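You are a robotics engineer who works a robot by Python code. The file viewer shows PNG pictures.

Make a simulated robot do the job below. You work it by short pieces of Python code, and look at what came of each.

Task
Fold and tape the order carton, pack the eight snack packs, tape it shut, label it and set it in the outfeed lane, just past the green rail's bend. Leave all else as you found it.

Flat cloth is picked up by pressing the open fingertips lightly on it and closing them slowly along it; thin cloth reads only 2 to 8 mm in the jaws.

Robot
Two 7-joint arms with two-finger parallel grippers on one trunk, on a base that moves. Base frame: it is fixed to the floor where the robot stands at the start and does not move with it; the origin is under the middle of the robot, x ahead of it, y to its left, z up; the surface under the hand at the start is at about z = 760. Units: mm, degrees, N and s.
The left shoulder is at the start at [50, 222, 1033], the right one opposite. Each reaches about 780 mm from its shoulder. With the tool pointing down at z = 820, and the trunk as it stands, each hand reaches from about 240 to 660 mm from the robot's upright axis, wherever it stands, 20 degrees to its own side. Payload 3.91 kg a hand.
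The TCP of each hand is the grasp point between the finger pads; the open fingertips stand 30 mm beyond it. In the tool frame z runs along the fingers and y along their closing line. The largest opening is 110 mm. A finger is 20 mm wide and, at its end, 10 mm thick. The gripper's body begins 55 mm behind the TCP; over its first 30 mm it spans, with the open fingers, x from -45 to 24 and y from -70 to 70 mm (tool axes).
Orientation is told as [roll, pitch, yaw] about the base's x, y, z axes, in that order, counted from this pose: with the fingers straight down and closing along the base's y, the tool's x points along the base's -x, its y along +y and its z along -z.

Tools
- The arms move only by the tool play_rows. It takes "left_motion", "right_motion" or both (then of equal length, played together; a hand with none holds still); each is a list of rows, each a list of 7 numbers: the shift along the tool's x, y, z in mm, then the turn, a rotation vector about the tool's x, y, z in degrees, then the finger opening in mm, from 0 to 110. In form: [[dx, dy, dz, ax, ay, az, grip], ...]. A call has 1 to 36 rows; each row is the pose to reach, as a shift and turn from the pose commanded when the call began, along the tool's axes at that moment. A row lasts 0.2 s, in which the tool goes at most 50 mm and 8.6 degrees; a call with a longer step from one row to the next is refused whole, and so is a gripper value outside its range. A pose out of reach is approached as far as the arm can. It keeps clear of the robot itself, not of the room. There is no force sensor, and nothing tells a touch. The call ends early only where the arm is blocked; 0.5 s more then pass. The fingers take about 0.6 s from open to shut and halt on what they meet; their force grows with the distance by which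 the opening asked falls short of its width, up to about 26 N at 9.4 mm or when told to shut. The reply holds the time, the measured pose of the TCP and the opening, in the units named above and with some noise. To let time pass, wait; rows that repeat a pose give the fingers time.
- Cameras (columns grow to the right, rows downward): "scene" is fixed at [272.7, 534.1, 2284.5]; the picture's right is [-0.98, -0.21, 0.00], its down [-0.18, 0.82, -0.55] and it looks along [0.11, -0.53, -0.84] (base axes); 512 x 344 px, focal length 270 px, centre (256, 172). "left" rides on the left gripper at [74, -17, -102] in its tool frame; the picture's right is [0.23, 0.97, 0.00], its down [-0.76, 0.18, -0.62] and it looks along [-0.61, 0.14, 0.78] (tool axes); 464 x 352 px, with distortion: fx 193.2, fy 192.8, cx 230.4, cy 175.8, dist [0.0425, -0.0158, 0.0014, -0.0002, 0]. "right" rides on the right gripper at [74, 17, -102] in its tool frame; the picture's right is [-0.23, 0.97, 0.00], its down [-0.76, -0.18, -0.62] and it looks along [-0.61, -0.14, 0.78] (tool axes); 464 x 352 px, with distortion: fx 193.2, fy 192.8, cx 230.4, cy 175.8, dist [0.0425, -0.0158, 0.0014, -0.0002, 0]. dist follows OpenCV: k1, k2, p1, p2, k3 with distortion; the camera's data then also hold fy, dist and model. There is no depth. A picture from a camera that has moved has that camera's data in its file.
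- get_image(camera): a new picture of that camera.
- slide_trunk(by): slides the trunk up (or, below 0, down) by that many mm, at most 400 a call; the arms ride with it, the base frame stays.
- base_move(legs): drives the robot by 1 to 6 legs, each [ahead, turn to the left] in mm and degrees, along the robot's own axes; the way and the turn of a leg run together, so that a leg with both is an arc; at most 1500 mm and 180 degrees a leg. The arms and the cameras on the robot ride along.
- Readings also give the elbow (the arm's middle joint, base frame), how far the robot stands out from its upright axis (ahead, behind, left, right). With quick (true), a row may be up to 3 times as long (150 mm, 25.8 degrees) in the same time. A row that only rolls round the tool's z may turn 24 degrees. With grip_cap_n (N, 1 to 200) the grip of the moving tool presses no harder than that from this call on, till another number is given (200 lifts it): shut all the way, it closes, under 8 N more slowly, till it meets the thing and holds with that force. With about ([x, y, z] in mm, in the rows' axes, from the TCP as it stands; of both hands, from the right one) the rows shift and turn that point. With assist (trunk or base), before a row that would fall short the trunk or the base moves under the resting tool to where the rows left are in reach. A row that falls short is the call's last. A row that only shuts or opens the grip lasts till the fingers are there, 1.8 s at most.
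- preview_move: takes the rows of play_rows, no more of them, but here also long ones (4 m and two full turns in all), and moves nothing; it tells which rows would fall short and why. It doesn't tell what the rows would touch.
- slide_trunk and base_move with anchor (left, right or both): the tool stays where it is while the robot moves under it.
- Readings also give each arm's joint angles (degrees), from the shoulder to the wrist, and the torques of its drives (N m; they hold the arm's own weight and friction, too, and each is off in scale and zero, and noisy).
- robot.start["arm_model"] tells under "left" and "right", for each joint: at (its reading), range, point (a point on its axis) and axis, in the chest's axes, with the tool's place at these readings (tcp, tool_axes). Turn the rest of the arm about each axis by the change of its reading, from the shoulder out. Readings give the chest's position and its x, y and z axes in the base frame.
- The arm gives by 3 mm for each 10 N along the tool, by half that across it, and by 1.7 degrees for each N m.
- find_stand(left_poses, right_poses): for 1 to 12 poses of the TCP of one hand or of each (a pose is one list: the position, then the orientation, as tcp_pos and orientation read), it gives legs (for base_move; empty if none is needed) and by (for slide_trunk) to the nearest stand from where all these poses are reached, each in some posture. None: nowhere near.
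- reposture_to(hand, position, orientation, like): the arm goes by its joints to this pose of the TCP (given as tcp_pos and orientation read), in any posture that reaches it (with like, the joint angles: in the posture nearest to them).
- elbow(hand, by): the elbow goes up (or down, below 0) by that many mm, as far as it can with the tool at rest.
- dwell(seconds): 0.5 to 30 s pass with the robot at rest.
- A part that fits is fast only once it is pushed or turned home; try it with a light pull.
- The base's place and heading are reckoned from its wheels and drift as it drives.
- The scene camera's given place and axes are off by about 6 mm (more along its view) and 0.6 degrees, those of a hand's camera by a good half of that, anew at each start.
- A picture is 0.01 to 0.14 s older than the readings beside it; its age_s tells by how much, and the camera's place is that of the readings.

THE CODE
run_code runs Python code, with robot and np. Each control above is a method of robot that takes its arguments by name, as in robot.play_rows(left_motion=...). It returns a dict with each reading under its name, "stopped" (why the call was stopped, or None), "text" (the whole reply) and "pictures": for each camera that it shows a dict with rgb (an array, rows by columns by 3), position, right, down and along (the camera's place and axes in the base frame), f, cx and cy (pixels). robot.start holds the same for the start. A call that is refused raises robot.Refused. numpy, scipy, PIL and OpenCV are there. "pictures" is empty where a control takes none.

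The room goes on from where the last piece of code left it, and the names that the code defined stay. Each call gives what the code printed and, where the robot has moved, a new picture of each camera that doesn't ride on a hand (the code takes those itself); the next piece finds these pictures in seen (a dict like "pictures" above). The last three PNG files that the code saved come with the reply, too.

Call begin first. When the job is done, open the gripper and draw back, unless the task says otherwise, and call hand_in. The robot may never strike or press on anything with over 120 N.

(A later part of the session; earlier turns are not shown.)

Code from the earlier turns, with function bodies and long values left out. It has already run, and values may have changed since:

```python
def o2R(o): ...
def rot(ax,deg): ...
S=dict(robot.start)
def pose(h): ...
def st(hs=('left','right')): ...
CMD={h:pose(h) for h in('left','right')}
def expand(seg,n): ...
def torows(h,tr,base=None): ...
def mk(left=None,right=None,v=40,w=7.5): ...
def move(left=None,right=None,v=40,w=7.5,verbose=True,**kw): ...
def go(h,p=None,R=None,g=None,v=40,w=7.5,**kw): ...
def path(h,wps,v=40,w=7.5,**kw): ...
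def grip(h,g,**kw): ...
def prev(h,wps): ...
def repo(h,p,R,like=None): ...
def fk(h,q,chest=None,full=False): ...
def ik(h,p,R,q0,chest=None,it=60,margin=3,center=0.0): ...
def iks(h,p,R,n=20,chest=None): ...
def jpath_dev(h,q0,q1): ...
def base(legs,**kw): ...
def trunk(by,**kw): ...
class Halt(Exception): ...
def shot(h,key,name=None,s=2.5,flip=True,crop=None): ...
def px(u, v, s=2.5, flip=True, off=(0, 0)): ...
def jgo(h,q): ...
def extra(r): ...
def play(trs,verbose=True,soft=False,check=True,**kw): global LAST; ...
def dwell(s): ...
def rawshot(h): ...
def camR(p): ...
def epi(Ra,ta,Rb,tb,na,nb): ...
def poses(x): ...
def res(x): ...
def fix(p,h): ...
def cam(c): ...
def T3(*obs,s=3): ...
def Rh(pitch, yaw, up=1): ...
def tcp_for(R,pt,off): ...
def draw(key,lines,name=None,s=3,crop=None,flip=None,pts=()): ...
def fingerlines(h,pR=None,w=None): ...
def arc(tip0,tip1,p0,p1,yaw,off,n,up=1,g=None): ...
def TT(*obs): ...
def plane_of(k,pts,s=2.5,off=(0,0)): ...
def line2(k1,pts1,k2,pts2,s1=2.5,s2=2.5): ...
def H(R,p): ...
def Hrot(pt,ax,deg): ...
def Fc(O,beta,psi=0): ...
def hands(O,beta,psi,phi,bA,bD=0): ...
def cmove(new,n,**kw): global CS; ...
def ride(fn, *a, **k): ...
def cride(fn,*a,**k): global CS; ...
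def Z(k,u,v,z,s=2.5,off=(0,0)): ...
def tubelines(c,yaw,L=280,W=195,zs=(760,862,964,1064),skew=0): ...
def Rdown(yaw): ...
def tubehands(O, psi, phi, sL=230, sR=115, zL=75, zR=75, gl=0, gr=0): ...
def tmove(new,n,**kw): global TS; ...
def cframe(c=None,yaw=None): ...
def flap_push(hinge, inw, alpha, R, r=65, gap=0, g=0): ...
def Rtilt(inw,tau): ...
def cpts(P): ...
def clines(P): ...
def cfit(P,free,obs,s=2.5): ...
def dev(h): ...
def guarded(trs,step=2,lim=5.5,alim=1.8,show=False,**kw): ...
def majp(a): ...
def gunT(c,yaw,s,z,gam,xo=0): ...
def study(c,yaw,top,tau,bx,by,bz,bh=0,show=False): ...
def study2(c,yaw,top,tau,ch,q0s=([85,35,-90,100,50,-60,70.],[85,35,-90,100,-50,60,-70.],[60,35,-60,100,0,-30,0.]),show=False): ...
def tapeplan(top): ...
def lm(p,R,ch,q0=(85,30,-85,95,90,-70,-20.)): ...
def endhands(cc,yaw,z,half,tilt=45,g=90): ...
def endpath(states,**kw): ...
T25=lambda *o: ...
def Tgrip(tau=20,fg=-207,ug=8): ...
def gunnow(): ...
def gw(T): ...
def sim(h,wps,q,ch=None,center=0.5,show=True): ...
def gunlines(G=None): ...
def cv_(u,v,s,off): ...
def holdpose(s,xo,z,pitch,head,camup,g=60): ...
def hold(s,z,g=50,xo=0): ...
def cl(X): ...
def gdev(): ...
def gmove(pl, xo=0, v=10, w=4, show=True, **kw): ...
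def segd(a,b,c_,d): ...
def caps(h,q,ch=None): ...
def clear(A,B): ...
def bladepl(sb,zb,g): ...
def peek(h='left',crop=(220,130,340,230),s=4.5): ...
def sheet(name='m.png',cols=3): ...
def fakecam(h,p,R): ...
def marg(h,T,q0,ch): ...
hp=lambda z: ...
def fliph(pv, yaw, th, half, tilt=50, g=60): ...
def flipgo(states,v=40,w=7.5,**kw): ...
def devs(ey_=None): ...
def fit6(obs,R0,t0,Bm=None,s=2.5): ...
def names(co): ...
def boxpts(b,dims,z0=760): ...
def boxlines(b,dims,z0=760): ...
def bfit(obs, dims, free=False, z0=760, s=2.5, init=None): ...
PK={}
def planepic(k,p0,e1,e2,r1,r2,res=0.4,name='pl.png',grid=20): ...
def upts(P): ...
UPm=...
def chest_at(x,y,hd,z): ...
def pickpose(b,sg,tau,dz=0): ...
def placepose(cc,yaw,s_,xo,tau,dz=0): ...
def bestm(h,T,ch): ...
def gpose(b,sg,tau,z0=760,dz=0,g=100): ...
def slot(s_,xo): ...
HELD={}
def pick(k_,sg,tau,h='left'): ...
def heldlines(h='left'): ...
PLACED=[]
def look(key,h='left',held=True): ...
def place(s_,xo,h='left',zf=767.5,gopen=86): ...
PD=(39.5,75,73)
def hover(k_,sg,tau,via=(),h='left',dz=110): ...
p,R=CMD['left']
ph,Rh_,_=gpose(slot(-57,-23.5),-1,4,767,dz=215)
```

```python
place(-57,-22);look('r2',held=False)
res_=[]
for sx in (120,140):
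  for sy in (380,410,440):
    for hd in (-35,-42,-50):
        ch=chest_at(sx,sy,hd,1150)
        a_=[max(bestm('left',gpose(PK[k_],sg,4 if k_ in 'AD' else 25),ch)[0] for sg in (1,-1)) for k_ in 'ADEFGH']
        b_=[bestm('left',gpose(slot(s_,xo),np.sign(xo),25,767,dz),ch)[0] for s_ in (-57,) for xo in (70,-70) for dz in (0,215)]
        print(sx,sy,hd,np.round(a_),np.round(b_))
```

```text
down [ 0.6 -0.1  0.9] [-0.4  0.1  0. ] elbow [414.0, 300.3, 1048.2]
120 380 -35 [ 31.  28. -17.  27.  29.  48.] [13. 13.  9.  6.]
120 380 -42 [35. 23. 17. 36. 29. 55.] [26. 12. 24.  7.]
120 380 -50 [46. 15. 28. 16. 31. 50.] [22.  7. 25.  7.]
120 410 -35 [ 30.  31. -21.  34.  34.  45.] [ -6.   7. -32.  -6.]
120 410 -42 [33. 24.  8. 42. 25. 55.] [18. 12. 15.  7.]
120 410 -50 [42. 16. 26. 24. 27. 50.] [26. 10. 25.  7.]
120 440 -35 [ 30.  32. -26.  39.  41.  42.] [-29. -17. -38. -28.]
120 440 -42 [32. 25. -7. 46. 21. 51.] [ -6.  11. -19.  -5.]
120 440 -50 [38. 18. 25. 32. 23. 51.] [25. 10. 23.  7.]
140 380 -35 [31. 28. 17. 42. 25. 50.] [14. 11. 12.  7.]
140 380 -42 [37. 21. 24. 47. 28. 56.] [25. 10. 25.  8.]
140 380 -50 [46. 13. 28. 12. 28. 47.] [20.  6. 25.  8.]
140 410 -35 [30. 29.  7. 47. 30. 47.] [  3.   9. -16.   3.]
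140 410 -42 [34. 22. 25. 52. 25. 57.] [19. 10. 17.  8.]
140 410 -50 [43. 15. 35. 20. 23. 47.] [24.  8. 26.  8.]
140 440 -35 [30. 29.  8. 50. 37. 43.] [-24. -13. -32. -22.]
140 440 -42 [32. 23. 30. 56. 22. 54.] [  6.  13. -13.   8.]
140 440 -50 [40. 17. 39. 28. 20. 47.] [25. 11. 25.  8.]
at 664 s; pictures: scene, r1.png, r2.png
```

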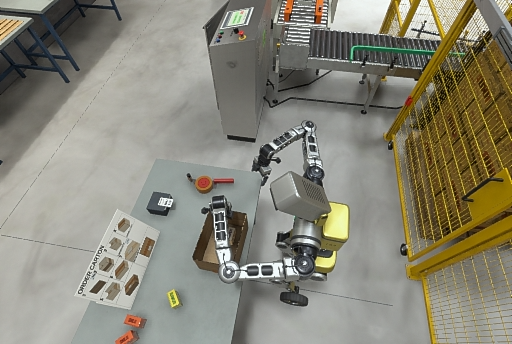

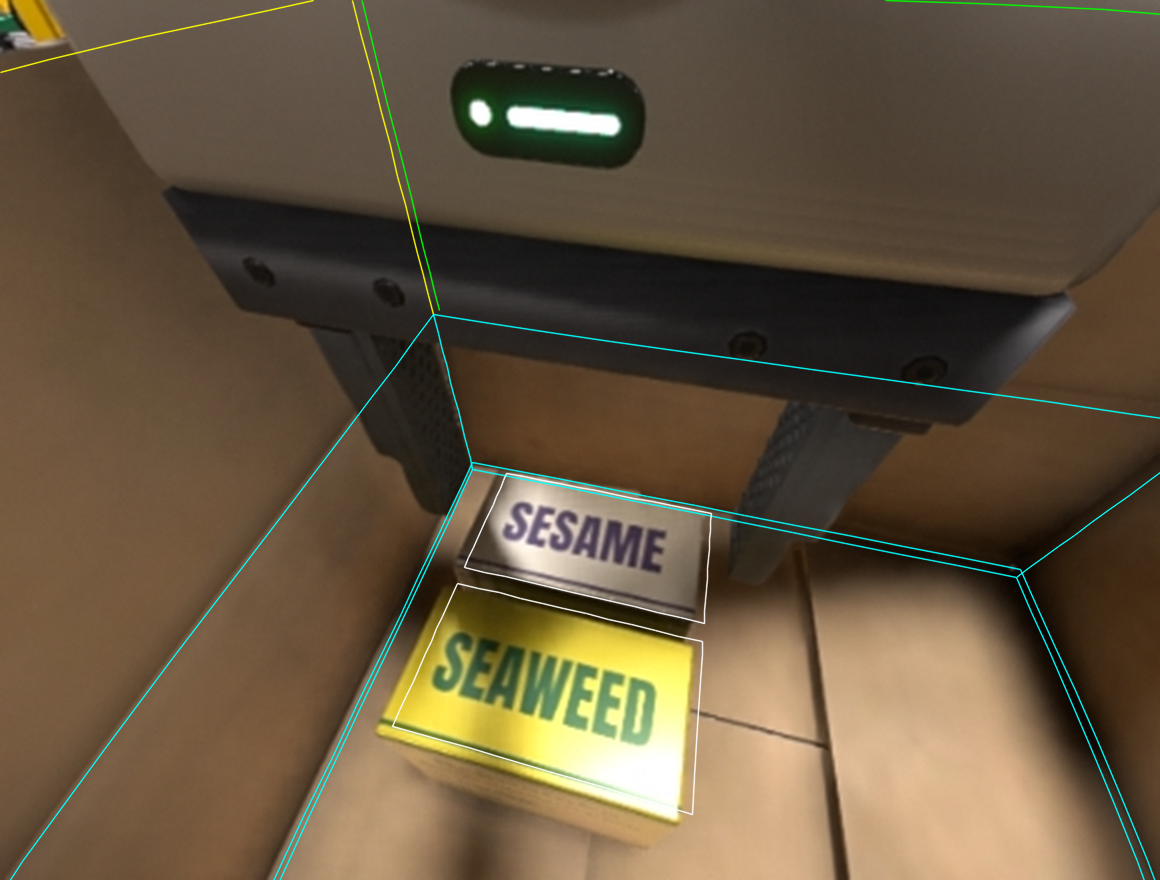

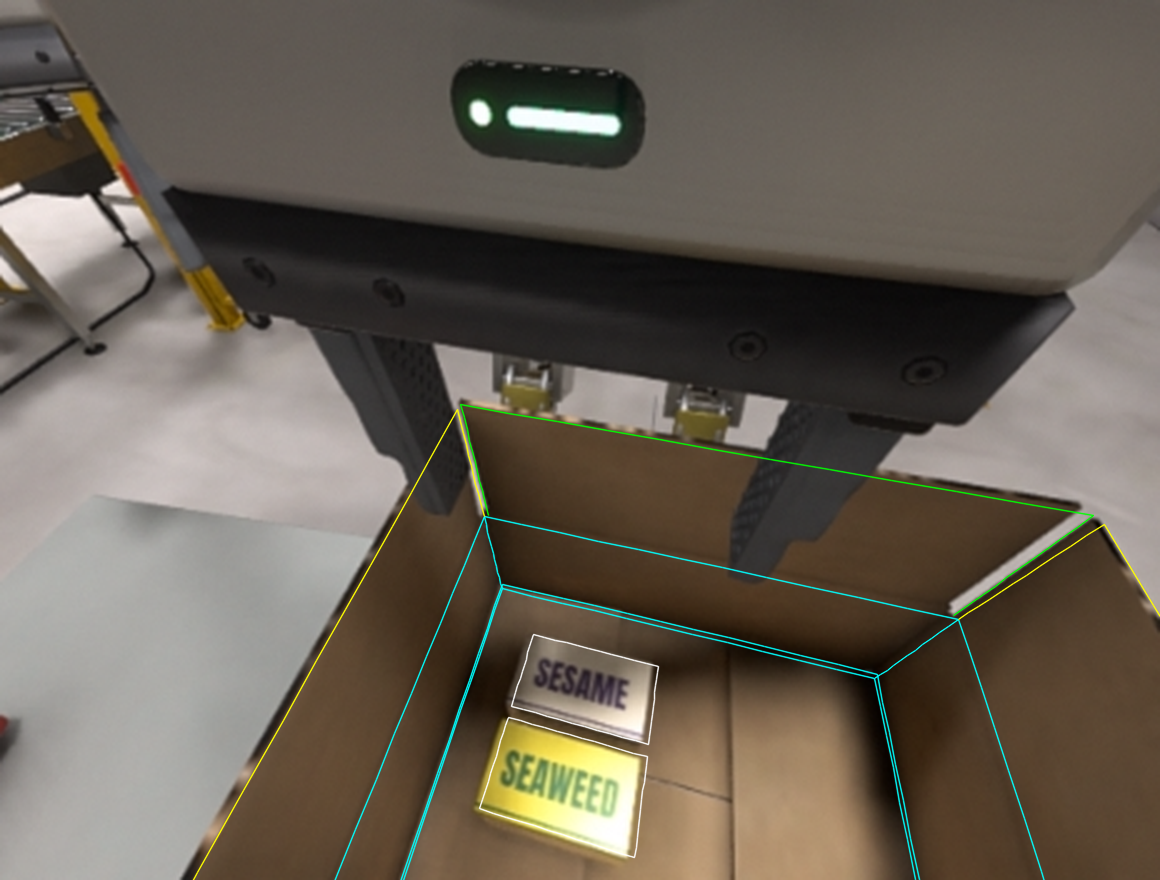

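```python
move(left=[((510,150,1060),o2R([0,-4,-120]),100),((480,230,1080),o2R([0,-20,-40]),100),((470,230,1100),o2R([0,-30,-15]),100)],right=[((450,-230,1100),o2R([0,-30,15]),100)])
print(S['left_elbow'],S['right_elbow'],S['stands out'],S['chest position'])
```

```text
left at [ 470.8  231.6 1100.9] o [ -0.6 -29.9 -14.4] w 99.8 err [0.8 1.6 0.9] 0.6deg q [ 84  70 -56 135  86 -92  49]
right at [ 448.9 -229.5 1101.3] o [  0.  -29.6  15.4] w 100.4 err [-1.1  0.5  1.3] 0.6deg q [106  76 -78 139  91 -86  50]
[263.5, 496.7, 1156.0] [234.2, -504.4, 1186.5] [413.0, 293.0, 562.0, 567.0] [96.6, 1.2, 1157.3]
at 670 s; pictures: scene
```

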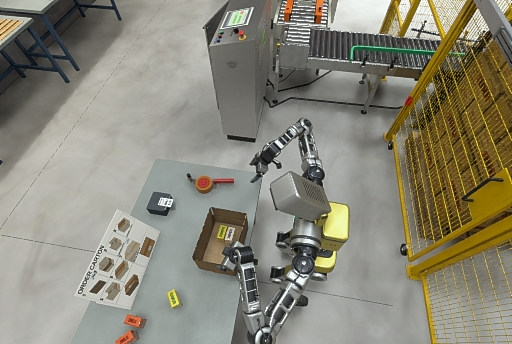

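```python
for n,(u,v,z) in {'wheel1':(1170,447,0),'wheel2':(1212,765,0),'post':(1235,835,0),'fence':(1305,1025,0),'cab1':(672,400,0),'cab2':(770,372,0),'cab3':(790,295,0),'leg':(1092,338,0),'leg2':(826,305,0),'leg3':(1086,247,0)}.items(): print(n,Z('sc',u,v,z,3).round())
```

```text
wheel1 [ -754. -1518.     0.]
wheel2 [-806. -372.    0.]
post [-851. -191.    0.]
fence [-972.  225.    0.]
cab1 [ 1048. -1359.     0.]
cab2 [  720. -1574.     0.]
cab3 [  729. -2010.     0.]
leg [ -483. -2017.     0.]
leg2 [  574. -1982.     0.]
leg3 [ -460. -2573.     0.]
at 670 s; pictures: none, as the robot has not moved
```

```python
base([[-80,0],[0,75],[413,0],[0,-120]]);st()
ph,Rh_,_=gpose(slot(20,0),1,4,767,dz=215)
path('left',[((520,170,1070),o2R([0,-5,-30]),100),(ph,o2R([0,0,-10]),100)])
look('i1',held=False)
```

```text
base [119.2, 395.9, -43.6] None [123.1, 396.1, 1157.5]
left [551.6, 304.7, 1100.0] [-0.3, -29.9, -58.2] w 99.8 q [84.3, 69.6, -56.5, 135.4, 85.9, -91.5, 49.0]
right [218.5, -15.8, 1100.8] [0.3, -29.9, -28.8] w 100.4 q [106.3, 76.1, -78.1, 139.6, 91.1, -85.2, 50.4]
left at [ 553.1  118.4 1047.3] o [ 0.   0.1 -9.8] w 99.8 err [-0.  -1.1 -0.7] 0.2deg q [  95   23  -81   79   92 -101   90]
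at 683 s; pictures: scene, i1.png
```

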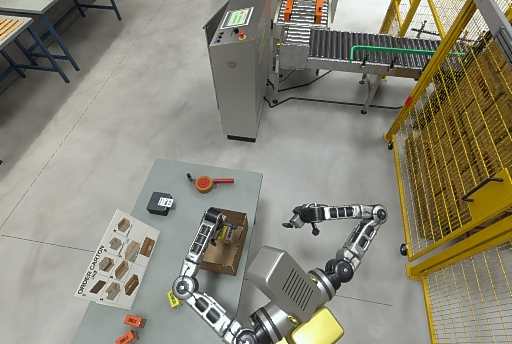

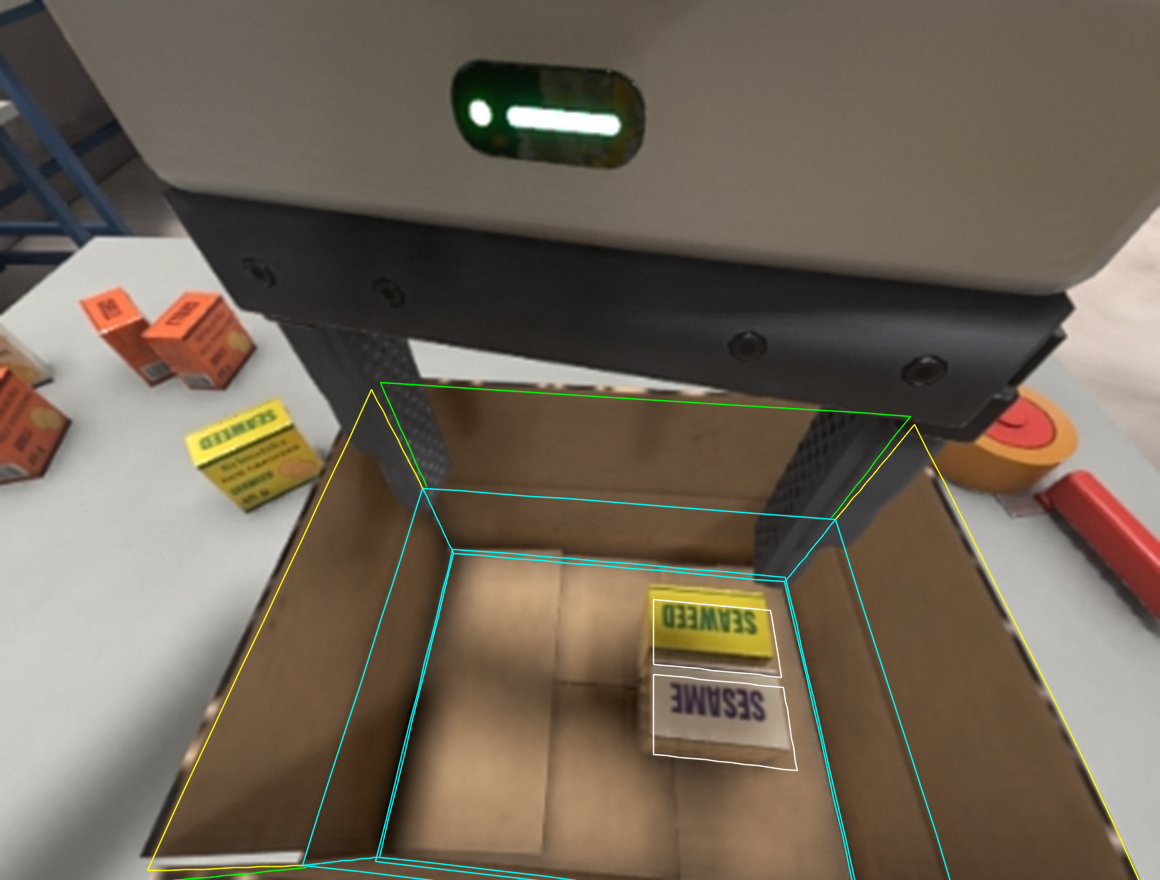

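```python
path('left',[((560,190,1050),o2R([0,0,-85]),100)]);look('i2',held=False)
path('left',[((590,120,1045),o2R([0,0,-170]),100)]);look('i3',held=False)
```

```text
left at [ 560.   190.8 1049.8] o [ -0.1  -0.3 -85. ] w 99.8 err [ 0.   0.8 -0.2] 0.3deg q [  93   36  -79   95   94 -102   18]
left at [ 589.2  119.2 1047. ] o [   0.1   -0.1 -170.4] w 99.8 err [-0.8 -0.8  2. ] 0.4deg q [  94   23  -80   72   90 -102  -78]
at 689 s; pictures: scene, i2.png, i3.png
```

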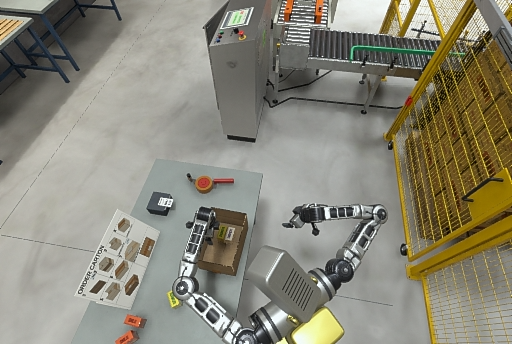

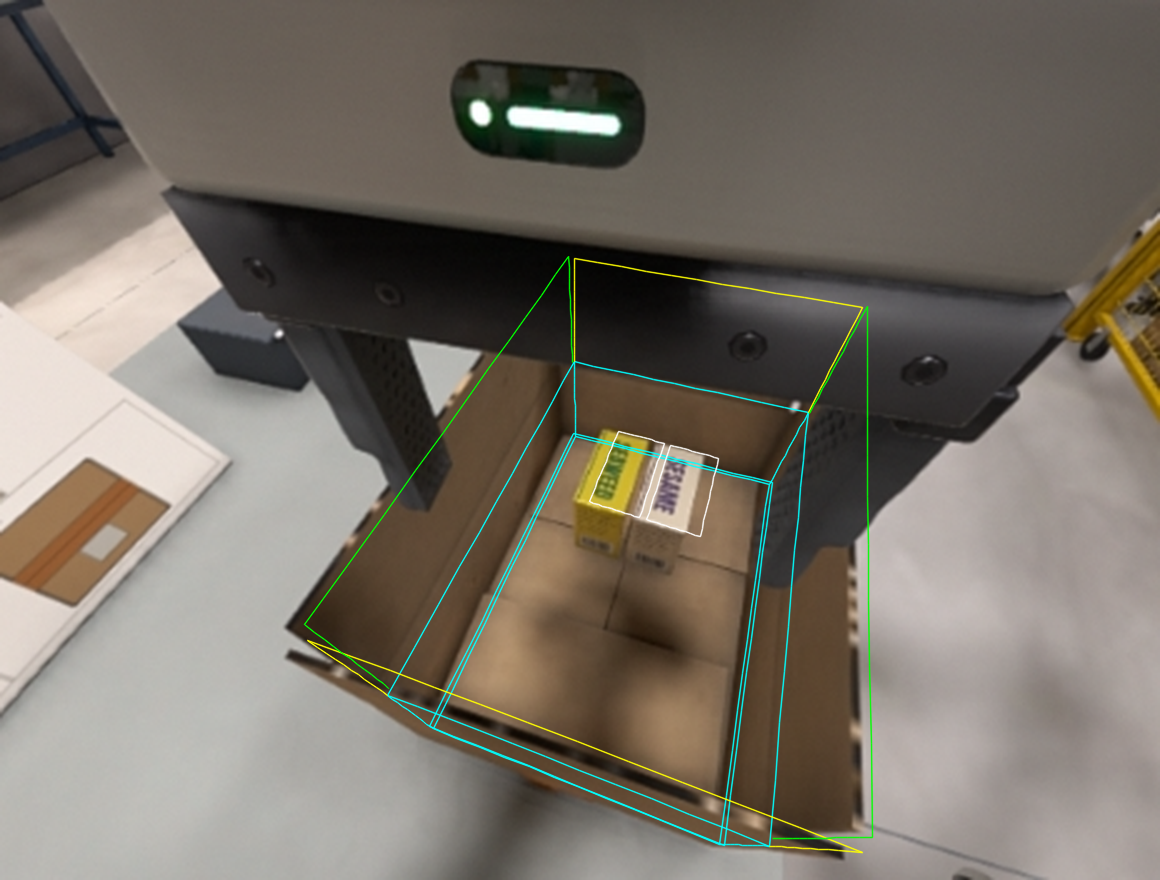

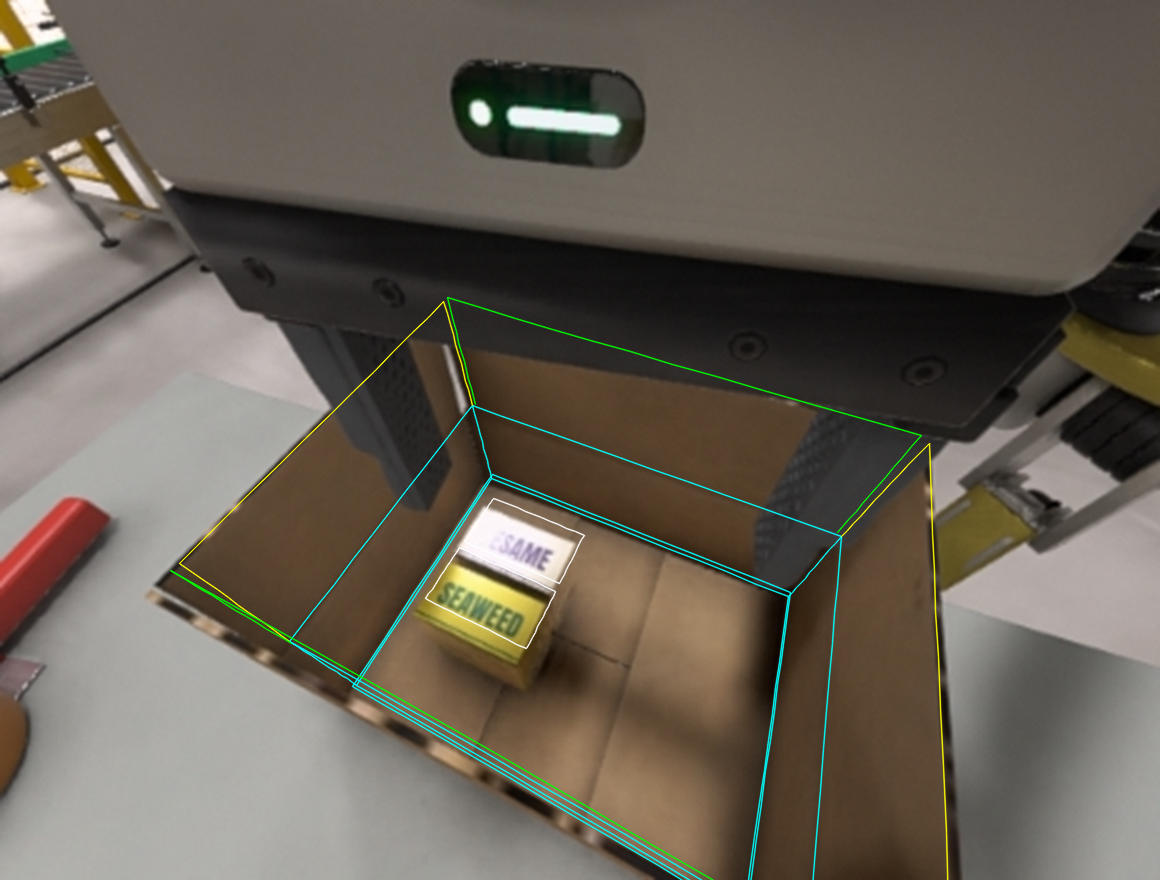

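```python
old=dict(UPm)
UPm=cfit(UPm,['cx','cy','yaw','skew'],[('i1','min_nl',142,855),('i1','mh_nl',303,856),('i2','maj_fl',288,627),('i2','min_fl',288,655),('i2','min_nl',843,855),('i2','maj_nl',860,828),('i2','mh_nr',794,409),('i3','min_fr',156,584),('i3','maj_fr',148,594),('i3','mh_nr',467,411)])
CC=np.array([UPm['cx'],UPm['cy']]);CY=UPm['yaw'];c,ex,ey=cframe()
b1=bfit([('i1','t',650,585),('i1','t',765,591),('i1','t',774,658),('i1','t',647,652),('i2','t',604,430),('i2','t',574,501),('i2','t',628,514),('i3','t',415,611),('i3','t',518,664)],PD,z0=767)
b2=bfit([('i1','t',791,748),('i1','t',645,738),('i2','t',706,453),('i2','t',688,532),('i2','t',635,519),('i3','t',486,506),('i3','t',576,546),('i3','t',553,594),('i3','t',453,556)],PD,z0=767)
print(cl([*b1[:2],0]),cl([*b2[:2],0]))
print('floor seam',[cl(Z(k,u,v,763)).round(1) for k,u,v in(('i1',556,681),('i2',608,630),('i3',629,665),('i3',556,636))])
dY=UPm['yaw']-old['yaw'];Q=rot([0,0,1],dY)[:2,:2]
for k_ in 'ADEFGH': PK[k_]=np.r_[Q@(PK[k_][:2]-[old['cx'],old['cy']])+CC,PK[k_][2]+dY]
draw('i1',clines(UPm)+sum([boxlines(PK[k_],PD) for k_ in 'AEFGH'],[]),'i1.png',s=2.5);draw('i2',clines(UPm),'i2.png',s=2.5);
```

```text
{'cx': 560.9, 'cy': 102.0, 'yaw': -0.1, 'skew': 1.3} res [3.1 1.5 1.3 3.5 2.2 3.8 0.8 2.1 1.5 0.9]
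[584.9  43.3  -0.5] res [0.2 1.1 0.8 1.8 0.8 1.  0.5 1.3 1.4]
[539.4  43.8  -0.2] res [0.4 3.  0.7 0.4 0.6 0.9 1.3 0.9 1.7]
[-58.6  24.1   0. ] [-58.2 -21.4   0. ]
floor seam [array([ 40. ,  -0.9, 763. ]), array([ 38.5,  -1.9, 763. ]), array([ 36.3,  -1.1, 763. ]), array([-22.5,   1.5, 763. ])]
at 689 s; pictures: i1.png, i2.png
```

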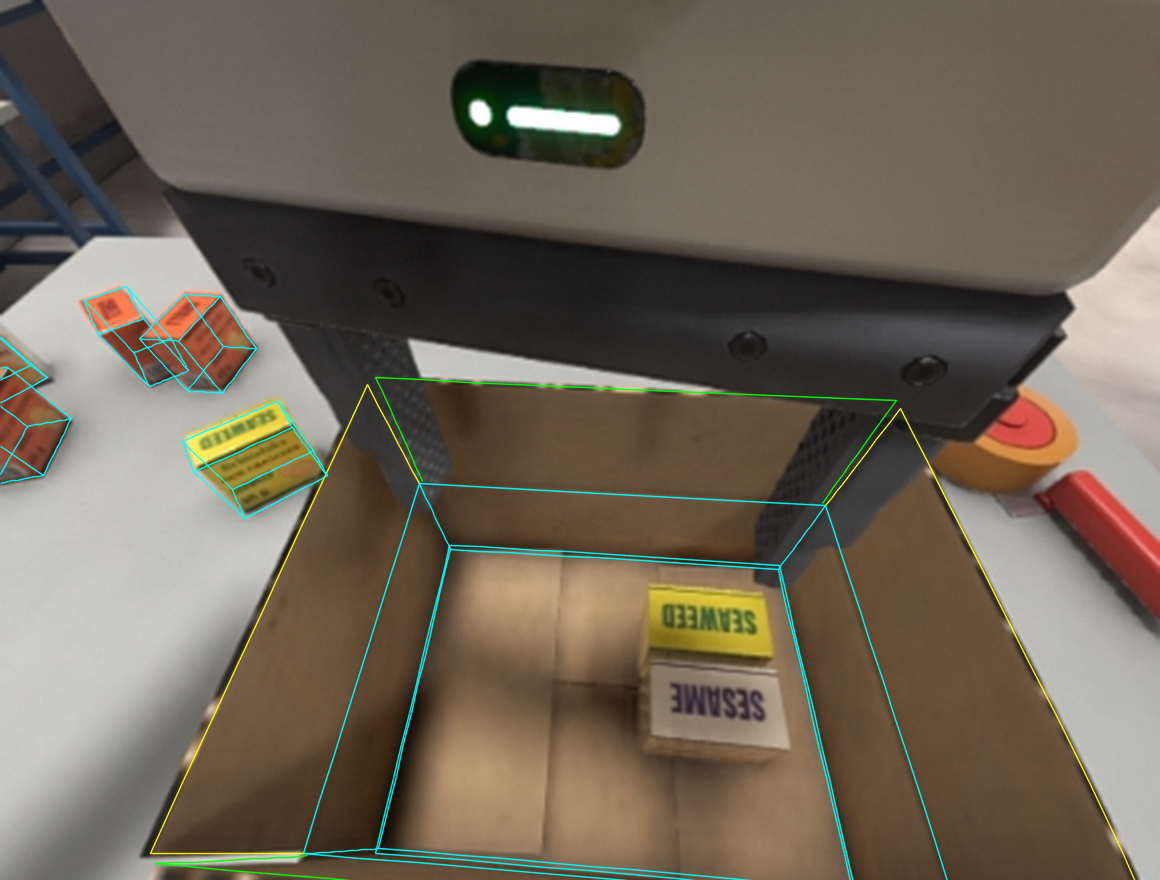

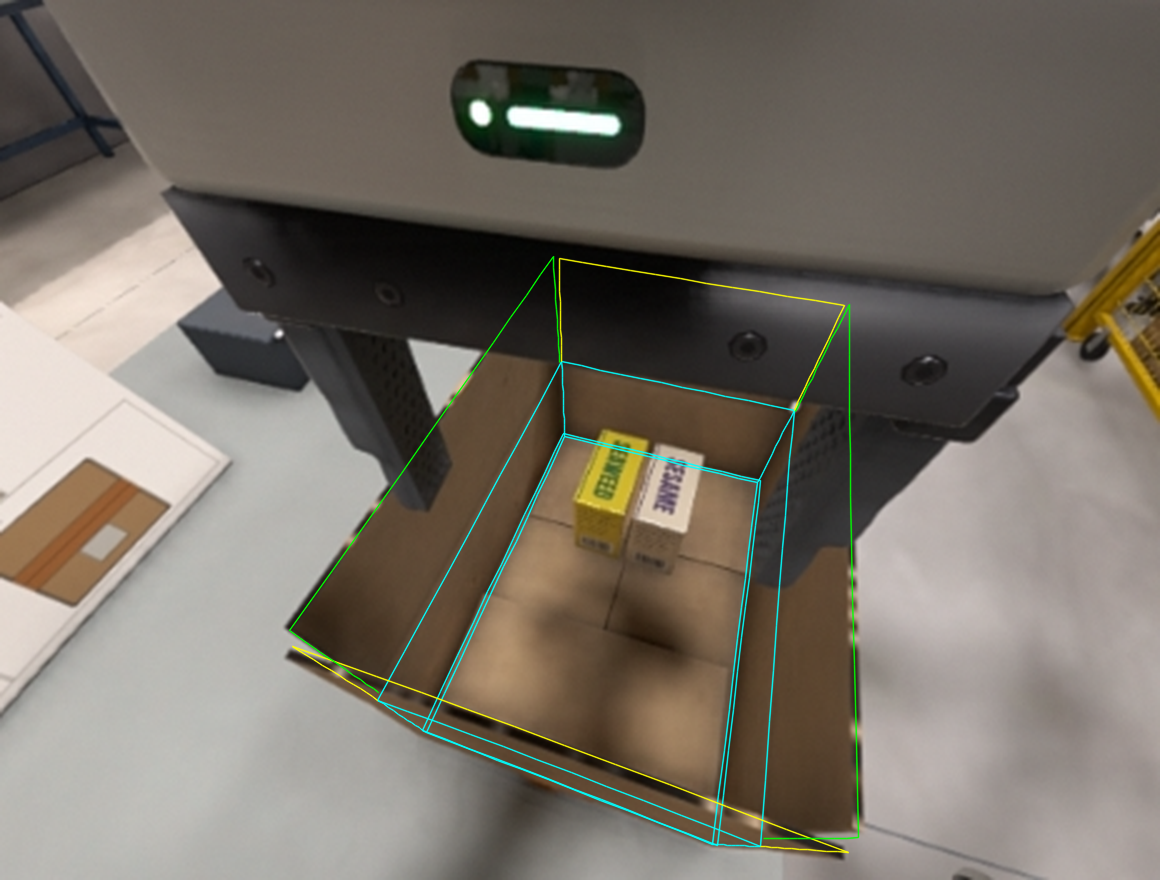

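```python
PLACED[:]=[(-58.5,24),(-58.2,-21.4)]
for k_ in 'ADEFGH':
    print(k_,PK[k_].round(),[[(int(m),int(q[6])) for m,q in [bestm('left',gpose(PK[k_],sg,4 if k_ in 'AD' else 25,dz=dz),None) for dz in (0,110)]] for sg in (1,-1)])
hover('A',1,4,[((620,280,1035),o2R([0,0,-60]),100)])
```

```text
A [720. 424.  42.] [[(32, 105), (18, 106)], [(36, -81), (21, -78)]]
D [553. 803.  38.] [[(22, 44), (5, -157)], [(22, -144), (6, -143)]]
E [870. 560.  89.] [[(20, 108), (11, 109)], [(-43, -109), (23, -88)]]
F [877. 637. -46.] [[(41, -51), (52, -41)], [(-70, 138), (-53, 133)]]
G [743. 682. -71.] [[(11, -91), (27, -76)], [(27, 144), (17, 142)]]
H [818. 781.  61.] [[(57, 87), (45, 84)], [(-85, -142), (-57, -148)]]
left at [719.8 422.  935.7] o [ 0.1 -3.8 42. ] w 99.8 err [ 0.9 -0.9 -0.3] 0.2deg q [ 76  75 -79  98  83 -89 108]
at 696 s; pictures: scene, p1.png
```

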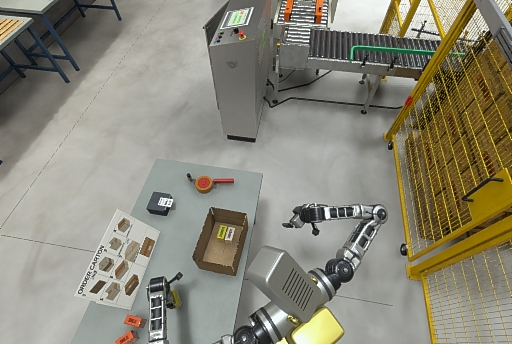

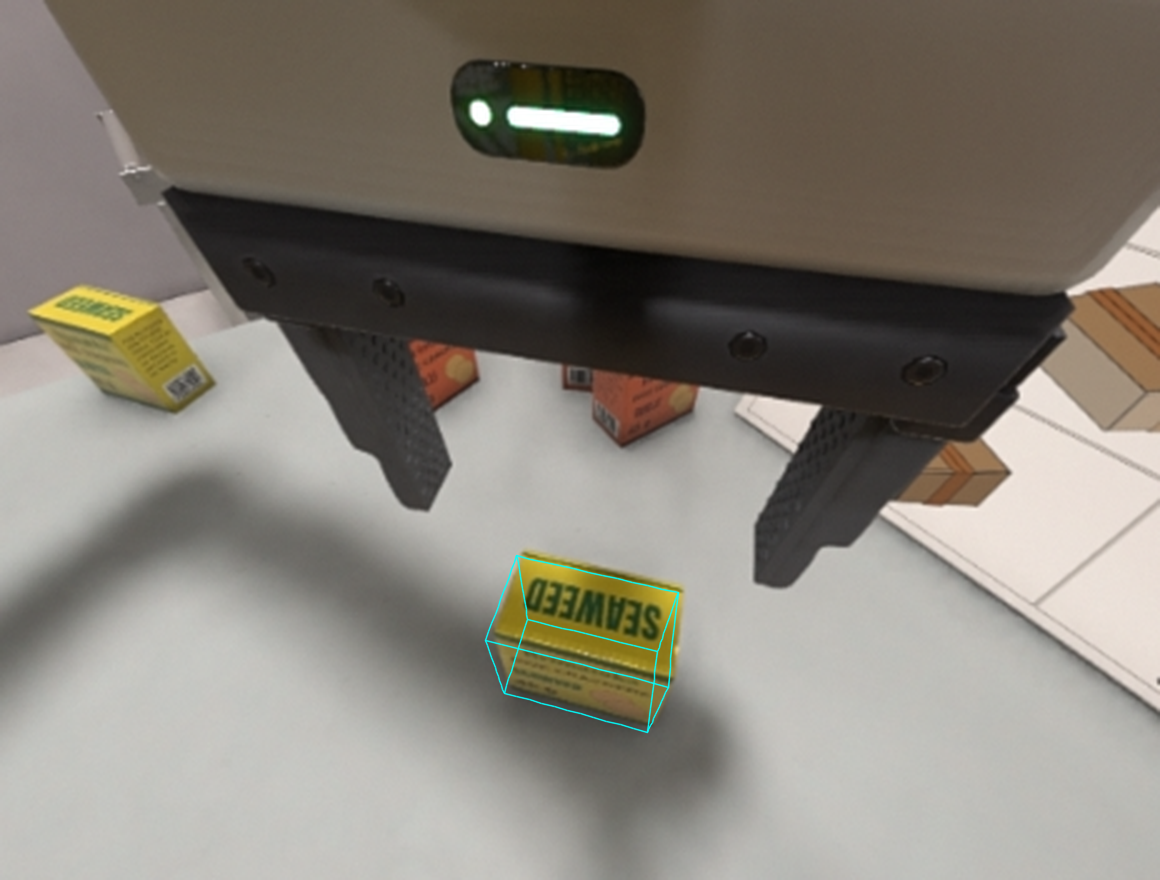

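```python
PK['A']=bfit([('p1','t',524,549),('p1','t',684,587),('p1','t',675,679),('p1','t',493,633),('p1','b',511,688),('p1','b',652,729)],PD)
def carry(s_,xo,via=(),h='left'):
    p,R=CMD[h];ph,Rh_,_=gpose(slot(s_,xo),int(np.sign(xo)),HELD['tau'],767,dz=218)
    path(h,[([p[0],p[1],930],R,69)]+list(via)+[(ph,Rh_,69)]);look('q2')
pick('A',1,4)
carry(57,22.5,[((690,390,1050),None,69)])
place(57,22.5)
hover('E',1,25,[((740,420,1035),o2R([0,-15,50]),100)])
```

```text
[723.6 423.9  41.7] res [0.6 0.2 0.5 0.2 0.4 0.9]
width 74.5 74.5 (array([-0.5, -1.5, -1.2]), array([-0.1,  0.3, -0.1]))
left at [ 582.   158.6 1051.6] o [-0.4 -4.  -0.3] w 74.5 err [-0.4 -0.3  0.6] 0.5deg q [  87   29  -70   87   82 -109   98]
down [-0.6  0.3  0.4] [-0.4  0.  -0.2] elbow [582.2, 448.2, 1060.4]
left at [869.7 553.2 934. ] o [  0.1 -25.   89.2] w 99.5 err [-0.2 -0.7 -0.6] 0.1deg q [ 82  58 -87  41  67 -95 115]
at 718 s; pictures: scene, q2.png, r1.png, p1.png
```

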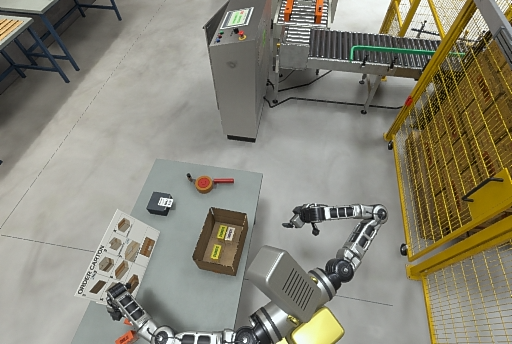

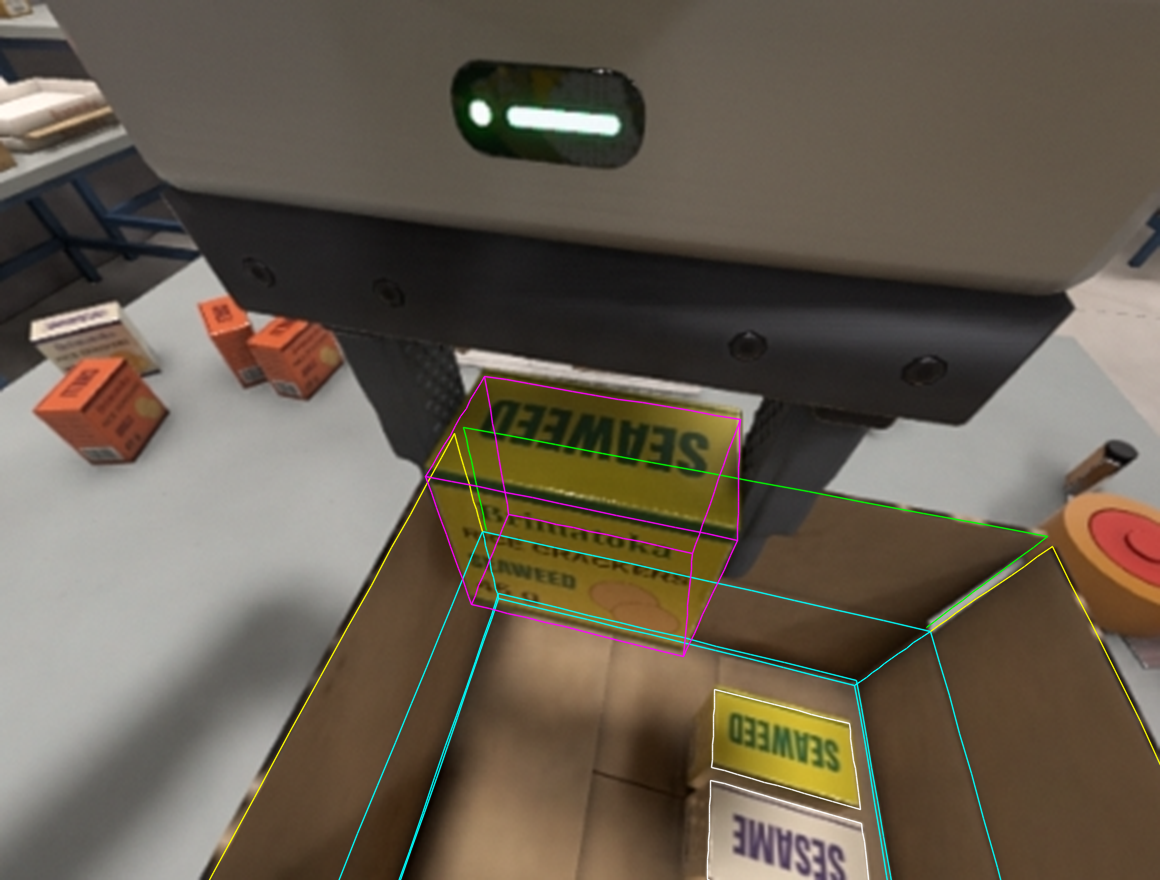

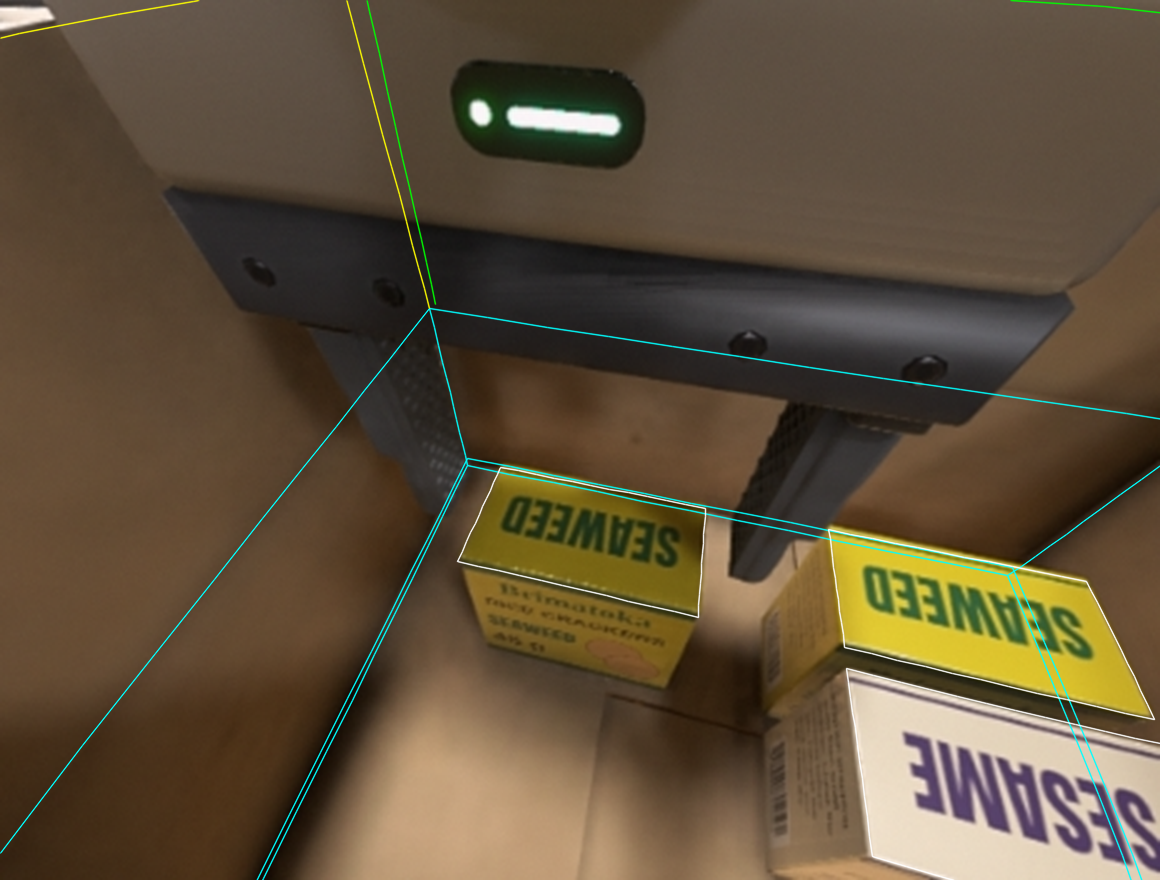

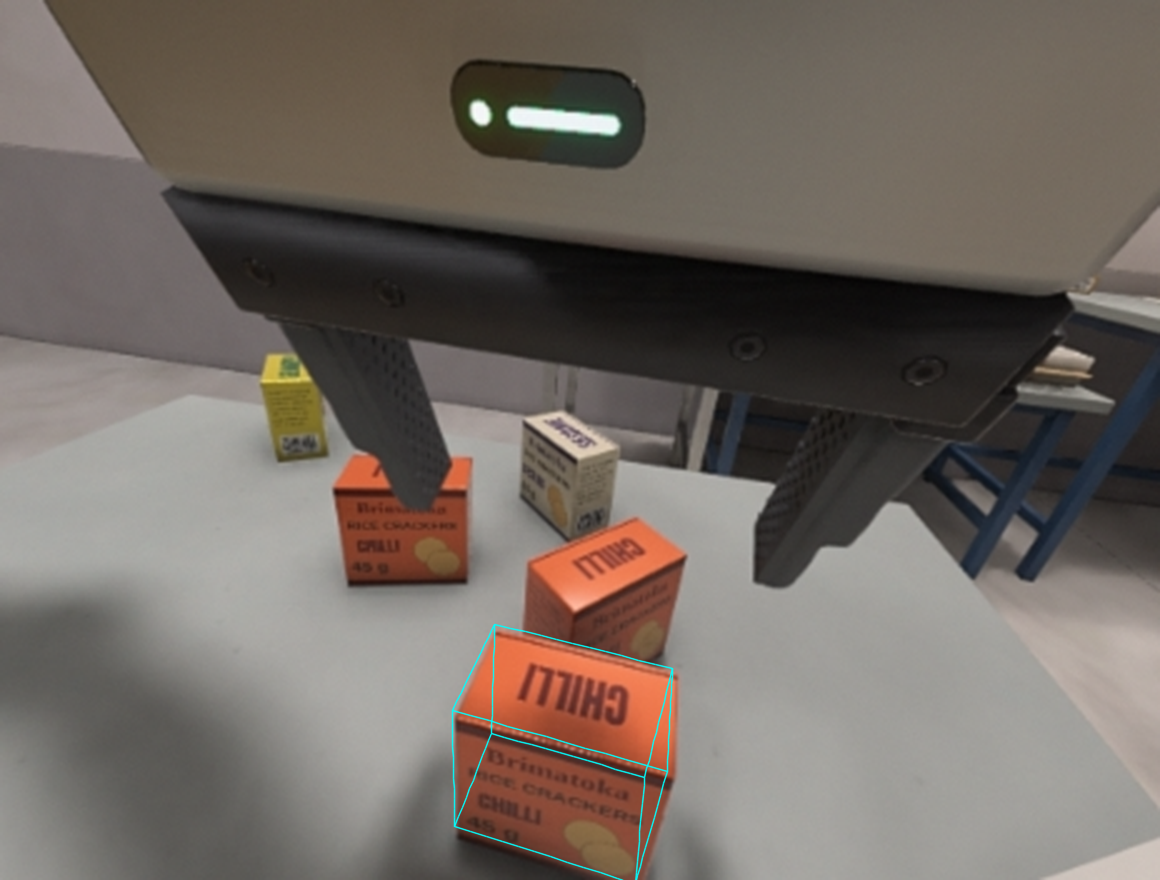

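```python
PK['E']=bfit([('p1','t',499,628),('p1','t',678,676),('p1','t',676,777),('p1','t',455,716),('p1','b',457,836)],PD)
PK['F']=bfit([('p1','t',528,562),('p1','t',638,519),('p1','t',686,556),('p1','t',574,612),('p1','b',664,655)],PD)
PK['G']=bfit([('p1','t',354,455),('p1','t',472,458),('p1','t',471,490),('p1','t',334,488),('p1','b',348,584),('p1','b',467,582)],PD)
PK['H']=bfit([('p1','t',524,419),('p1','t',562,410),('p1','t',620,447),('p1','t',578,461),('p1','b',520,496),('p1','b',569,540)],PD)
sgn=lambda k_,deg: 1 if np.cos(np.radians(PK[k_][2]-deg))>0 else -1
pick('E',sgn('E',90),25);look('q1')
carry(-58,70,[((780,450,1040),o2R([0,-25,60]),69),((650,200,1050),o2R([0,-25,10]),69)])
```

```text
[872.5 558.2  89.4] res [0.4 0.9 0.8 0.7 0.9]
[874.3 636.5 -42.1] res [0.3 0.5 0.7 0.6 0.7]
[739.8 678.9 -71.3] res [0.2 0.3 1.2 0.2 0.2 0.7]
[822.  774.   48.7] res [0.4 0.4 0.2 0.7 0.6 0.6]
width 74.5 74.5 (array([-0.1, -1.6,  0. ]), array([-0.1,  0. ,  0.1]))
left at [ 622.7   44.1 1049.8] o [ -0.6 -24.9  -0.1] w 74.5 err [-1.8  0.2  0.2] 0.6deg q [ 98   7 -91  56  72 -95  91]
at 728 s; pictures: scene, q1.png, q2.png
```

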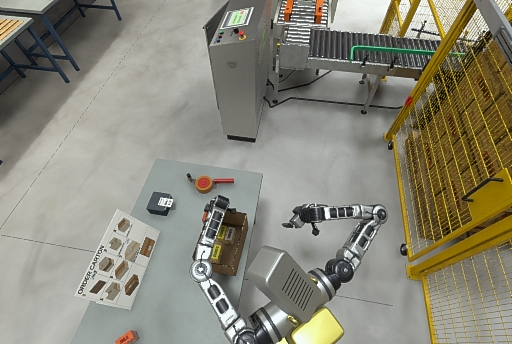

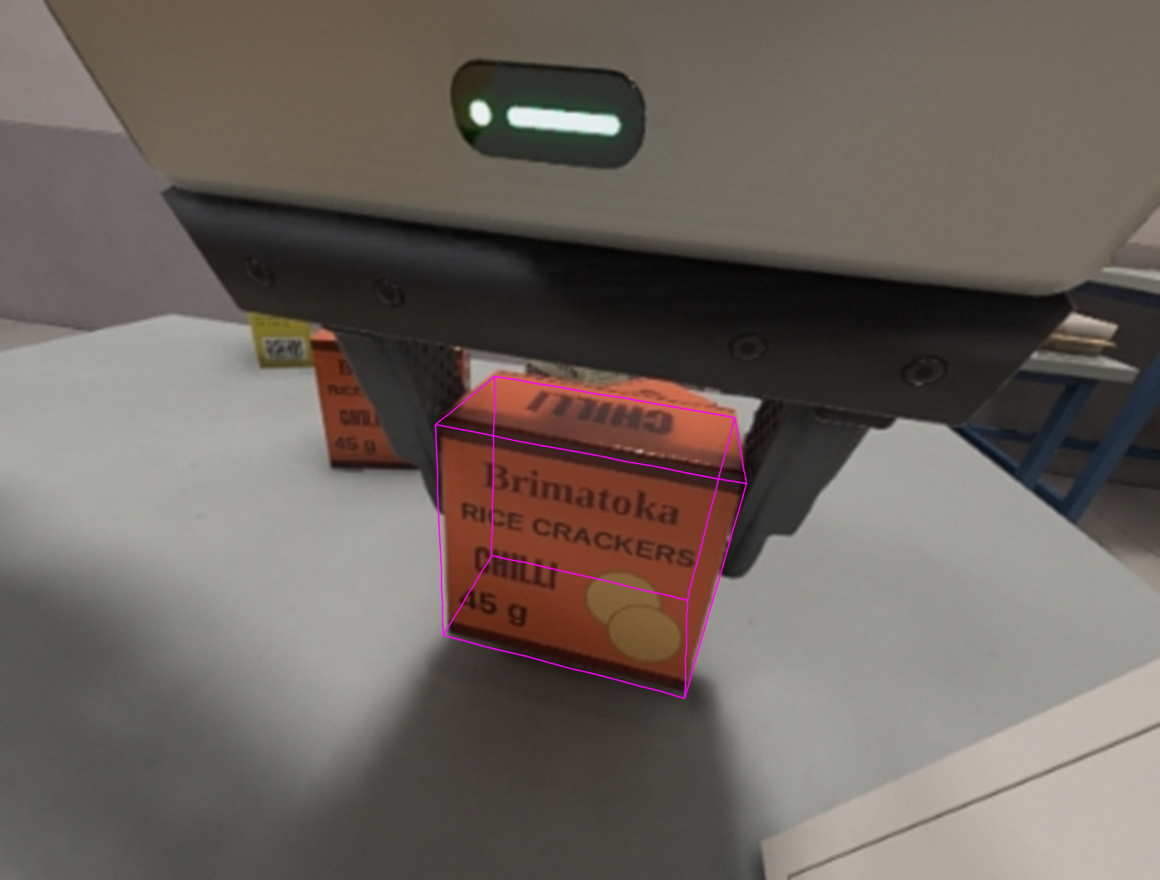

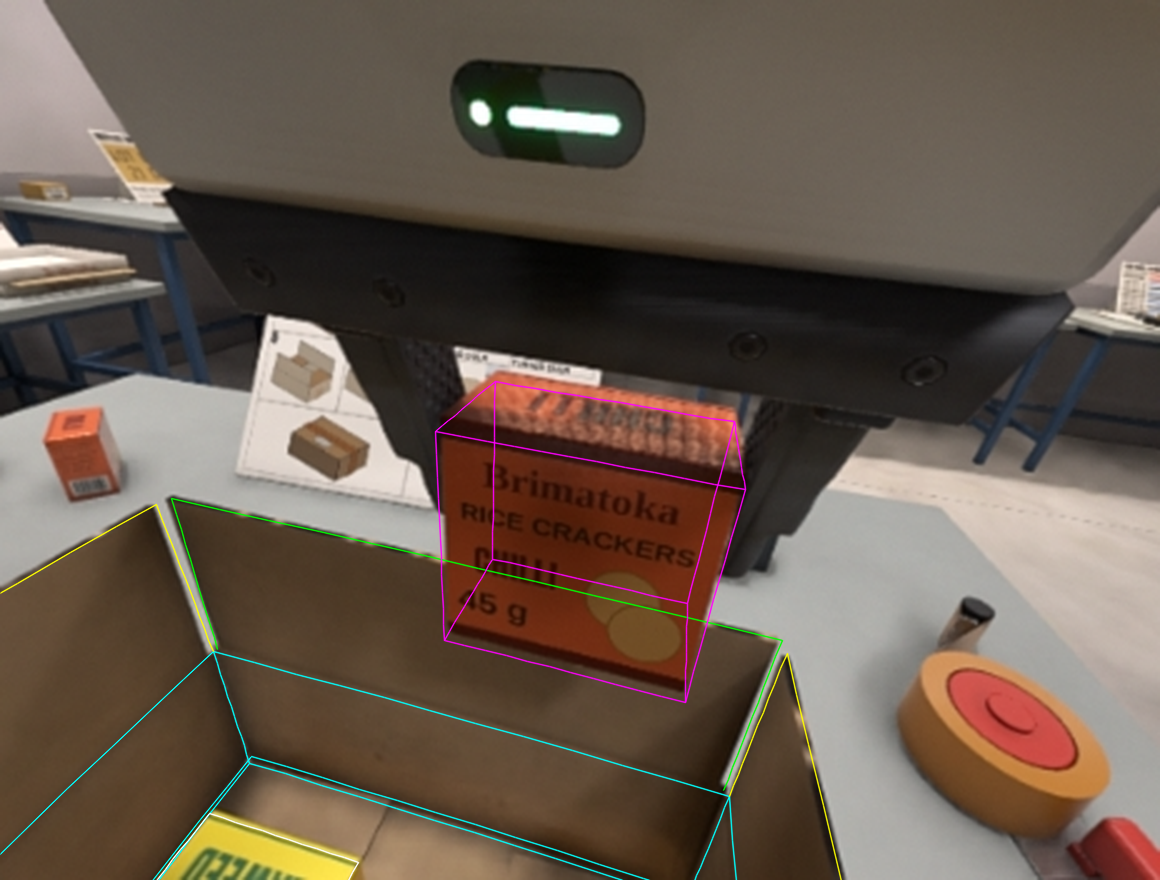

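```python
def place2(s_,xo,h='left'):
    sg=int(np.sign(xo));tau=HELD['tau']
    p,R,_=gpose(slot(s_,xo-7*sg),sg,tau,767.5)
    guarded(mk([(p+[0,0,215],R,69),(p+[0,0,110],R,69)],None,25,7),step=2,lim=4.5,alim=1.2)
    p,R,_=gpose(slot(s_,xo),sg,tau,767.5);path(h,[(p+[0,0,92],R,69)],v=15,verbose=False);look('q3')
    place(s_,xo)
place2(-58,69)
hover('F',sgn('F',-45),25,[((680,250,1040),o2R([0,-25,-10]),100),((780,500,1030),o2R([0,-25,-35]),100)])
```

```text
done {'left': ([-0.1, -0.2, 1.2], [-0.4, 0.0, -0.2])}
down [-0.6 -1.5  1.2] [-0.4  0.2 -0.2] elbow [517.6, 321.2, 1084.7]
left at [871.  638.8 934.2] o [ -0.5 -25.1 -41.9] w 99.8 err [ 1.4 -1.9 -0.4] 0.5deg q [ 82  90 -93  58 111 -60 -36]
at 743 s; pictures: scene, q3.png, r1.png, p1.png
```

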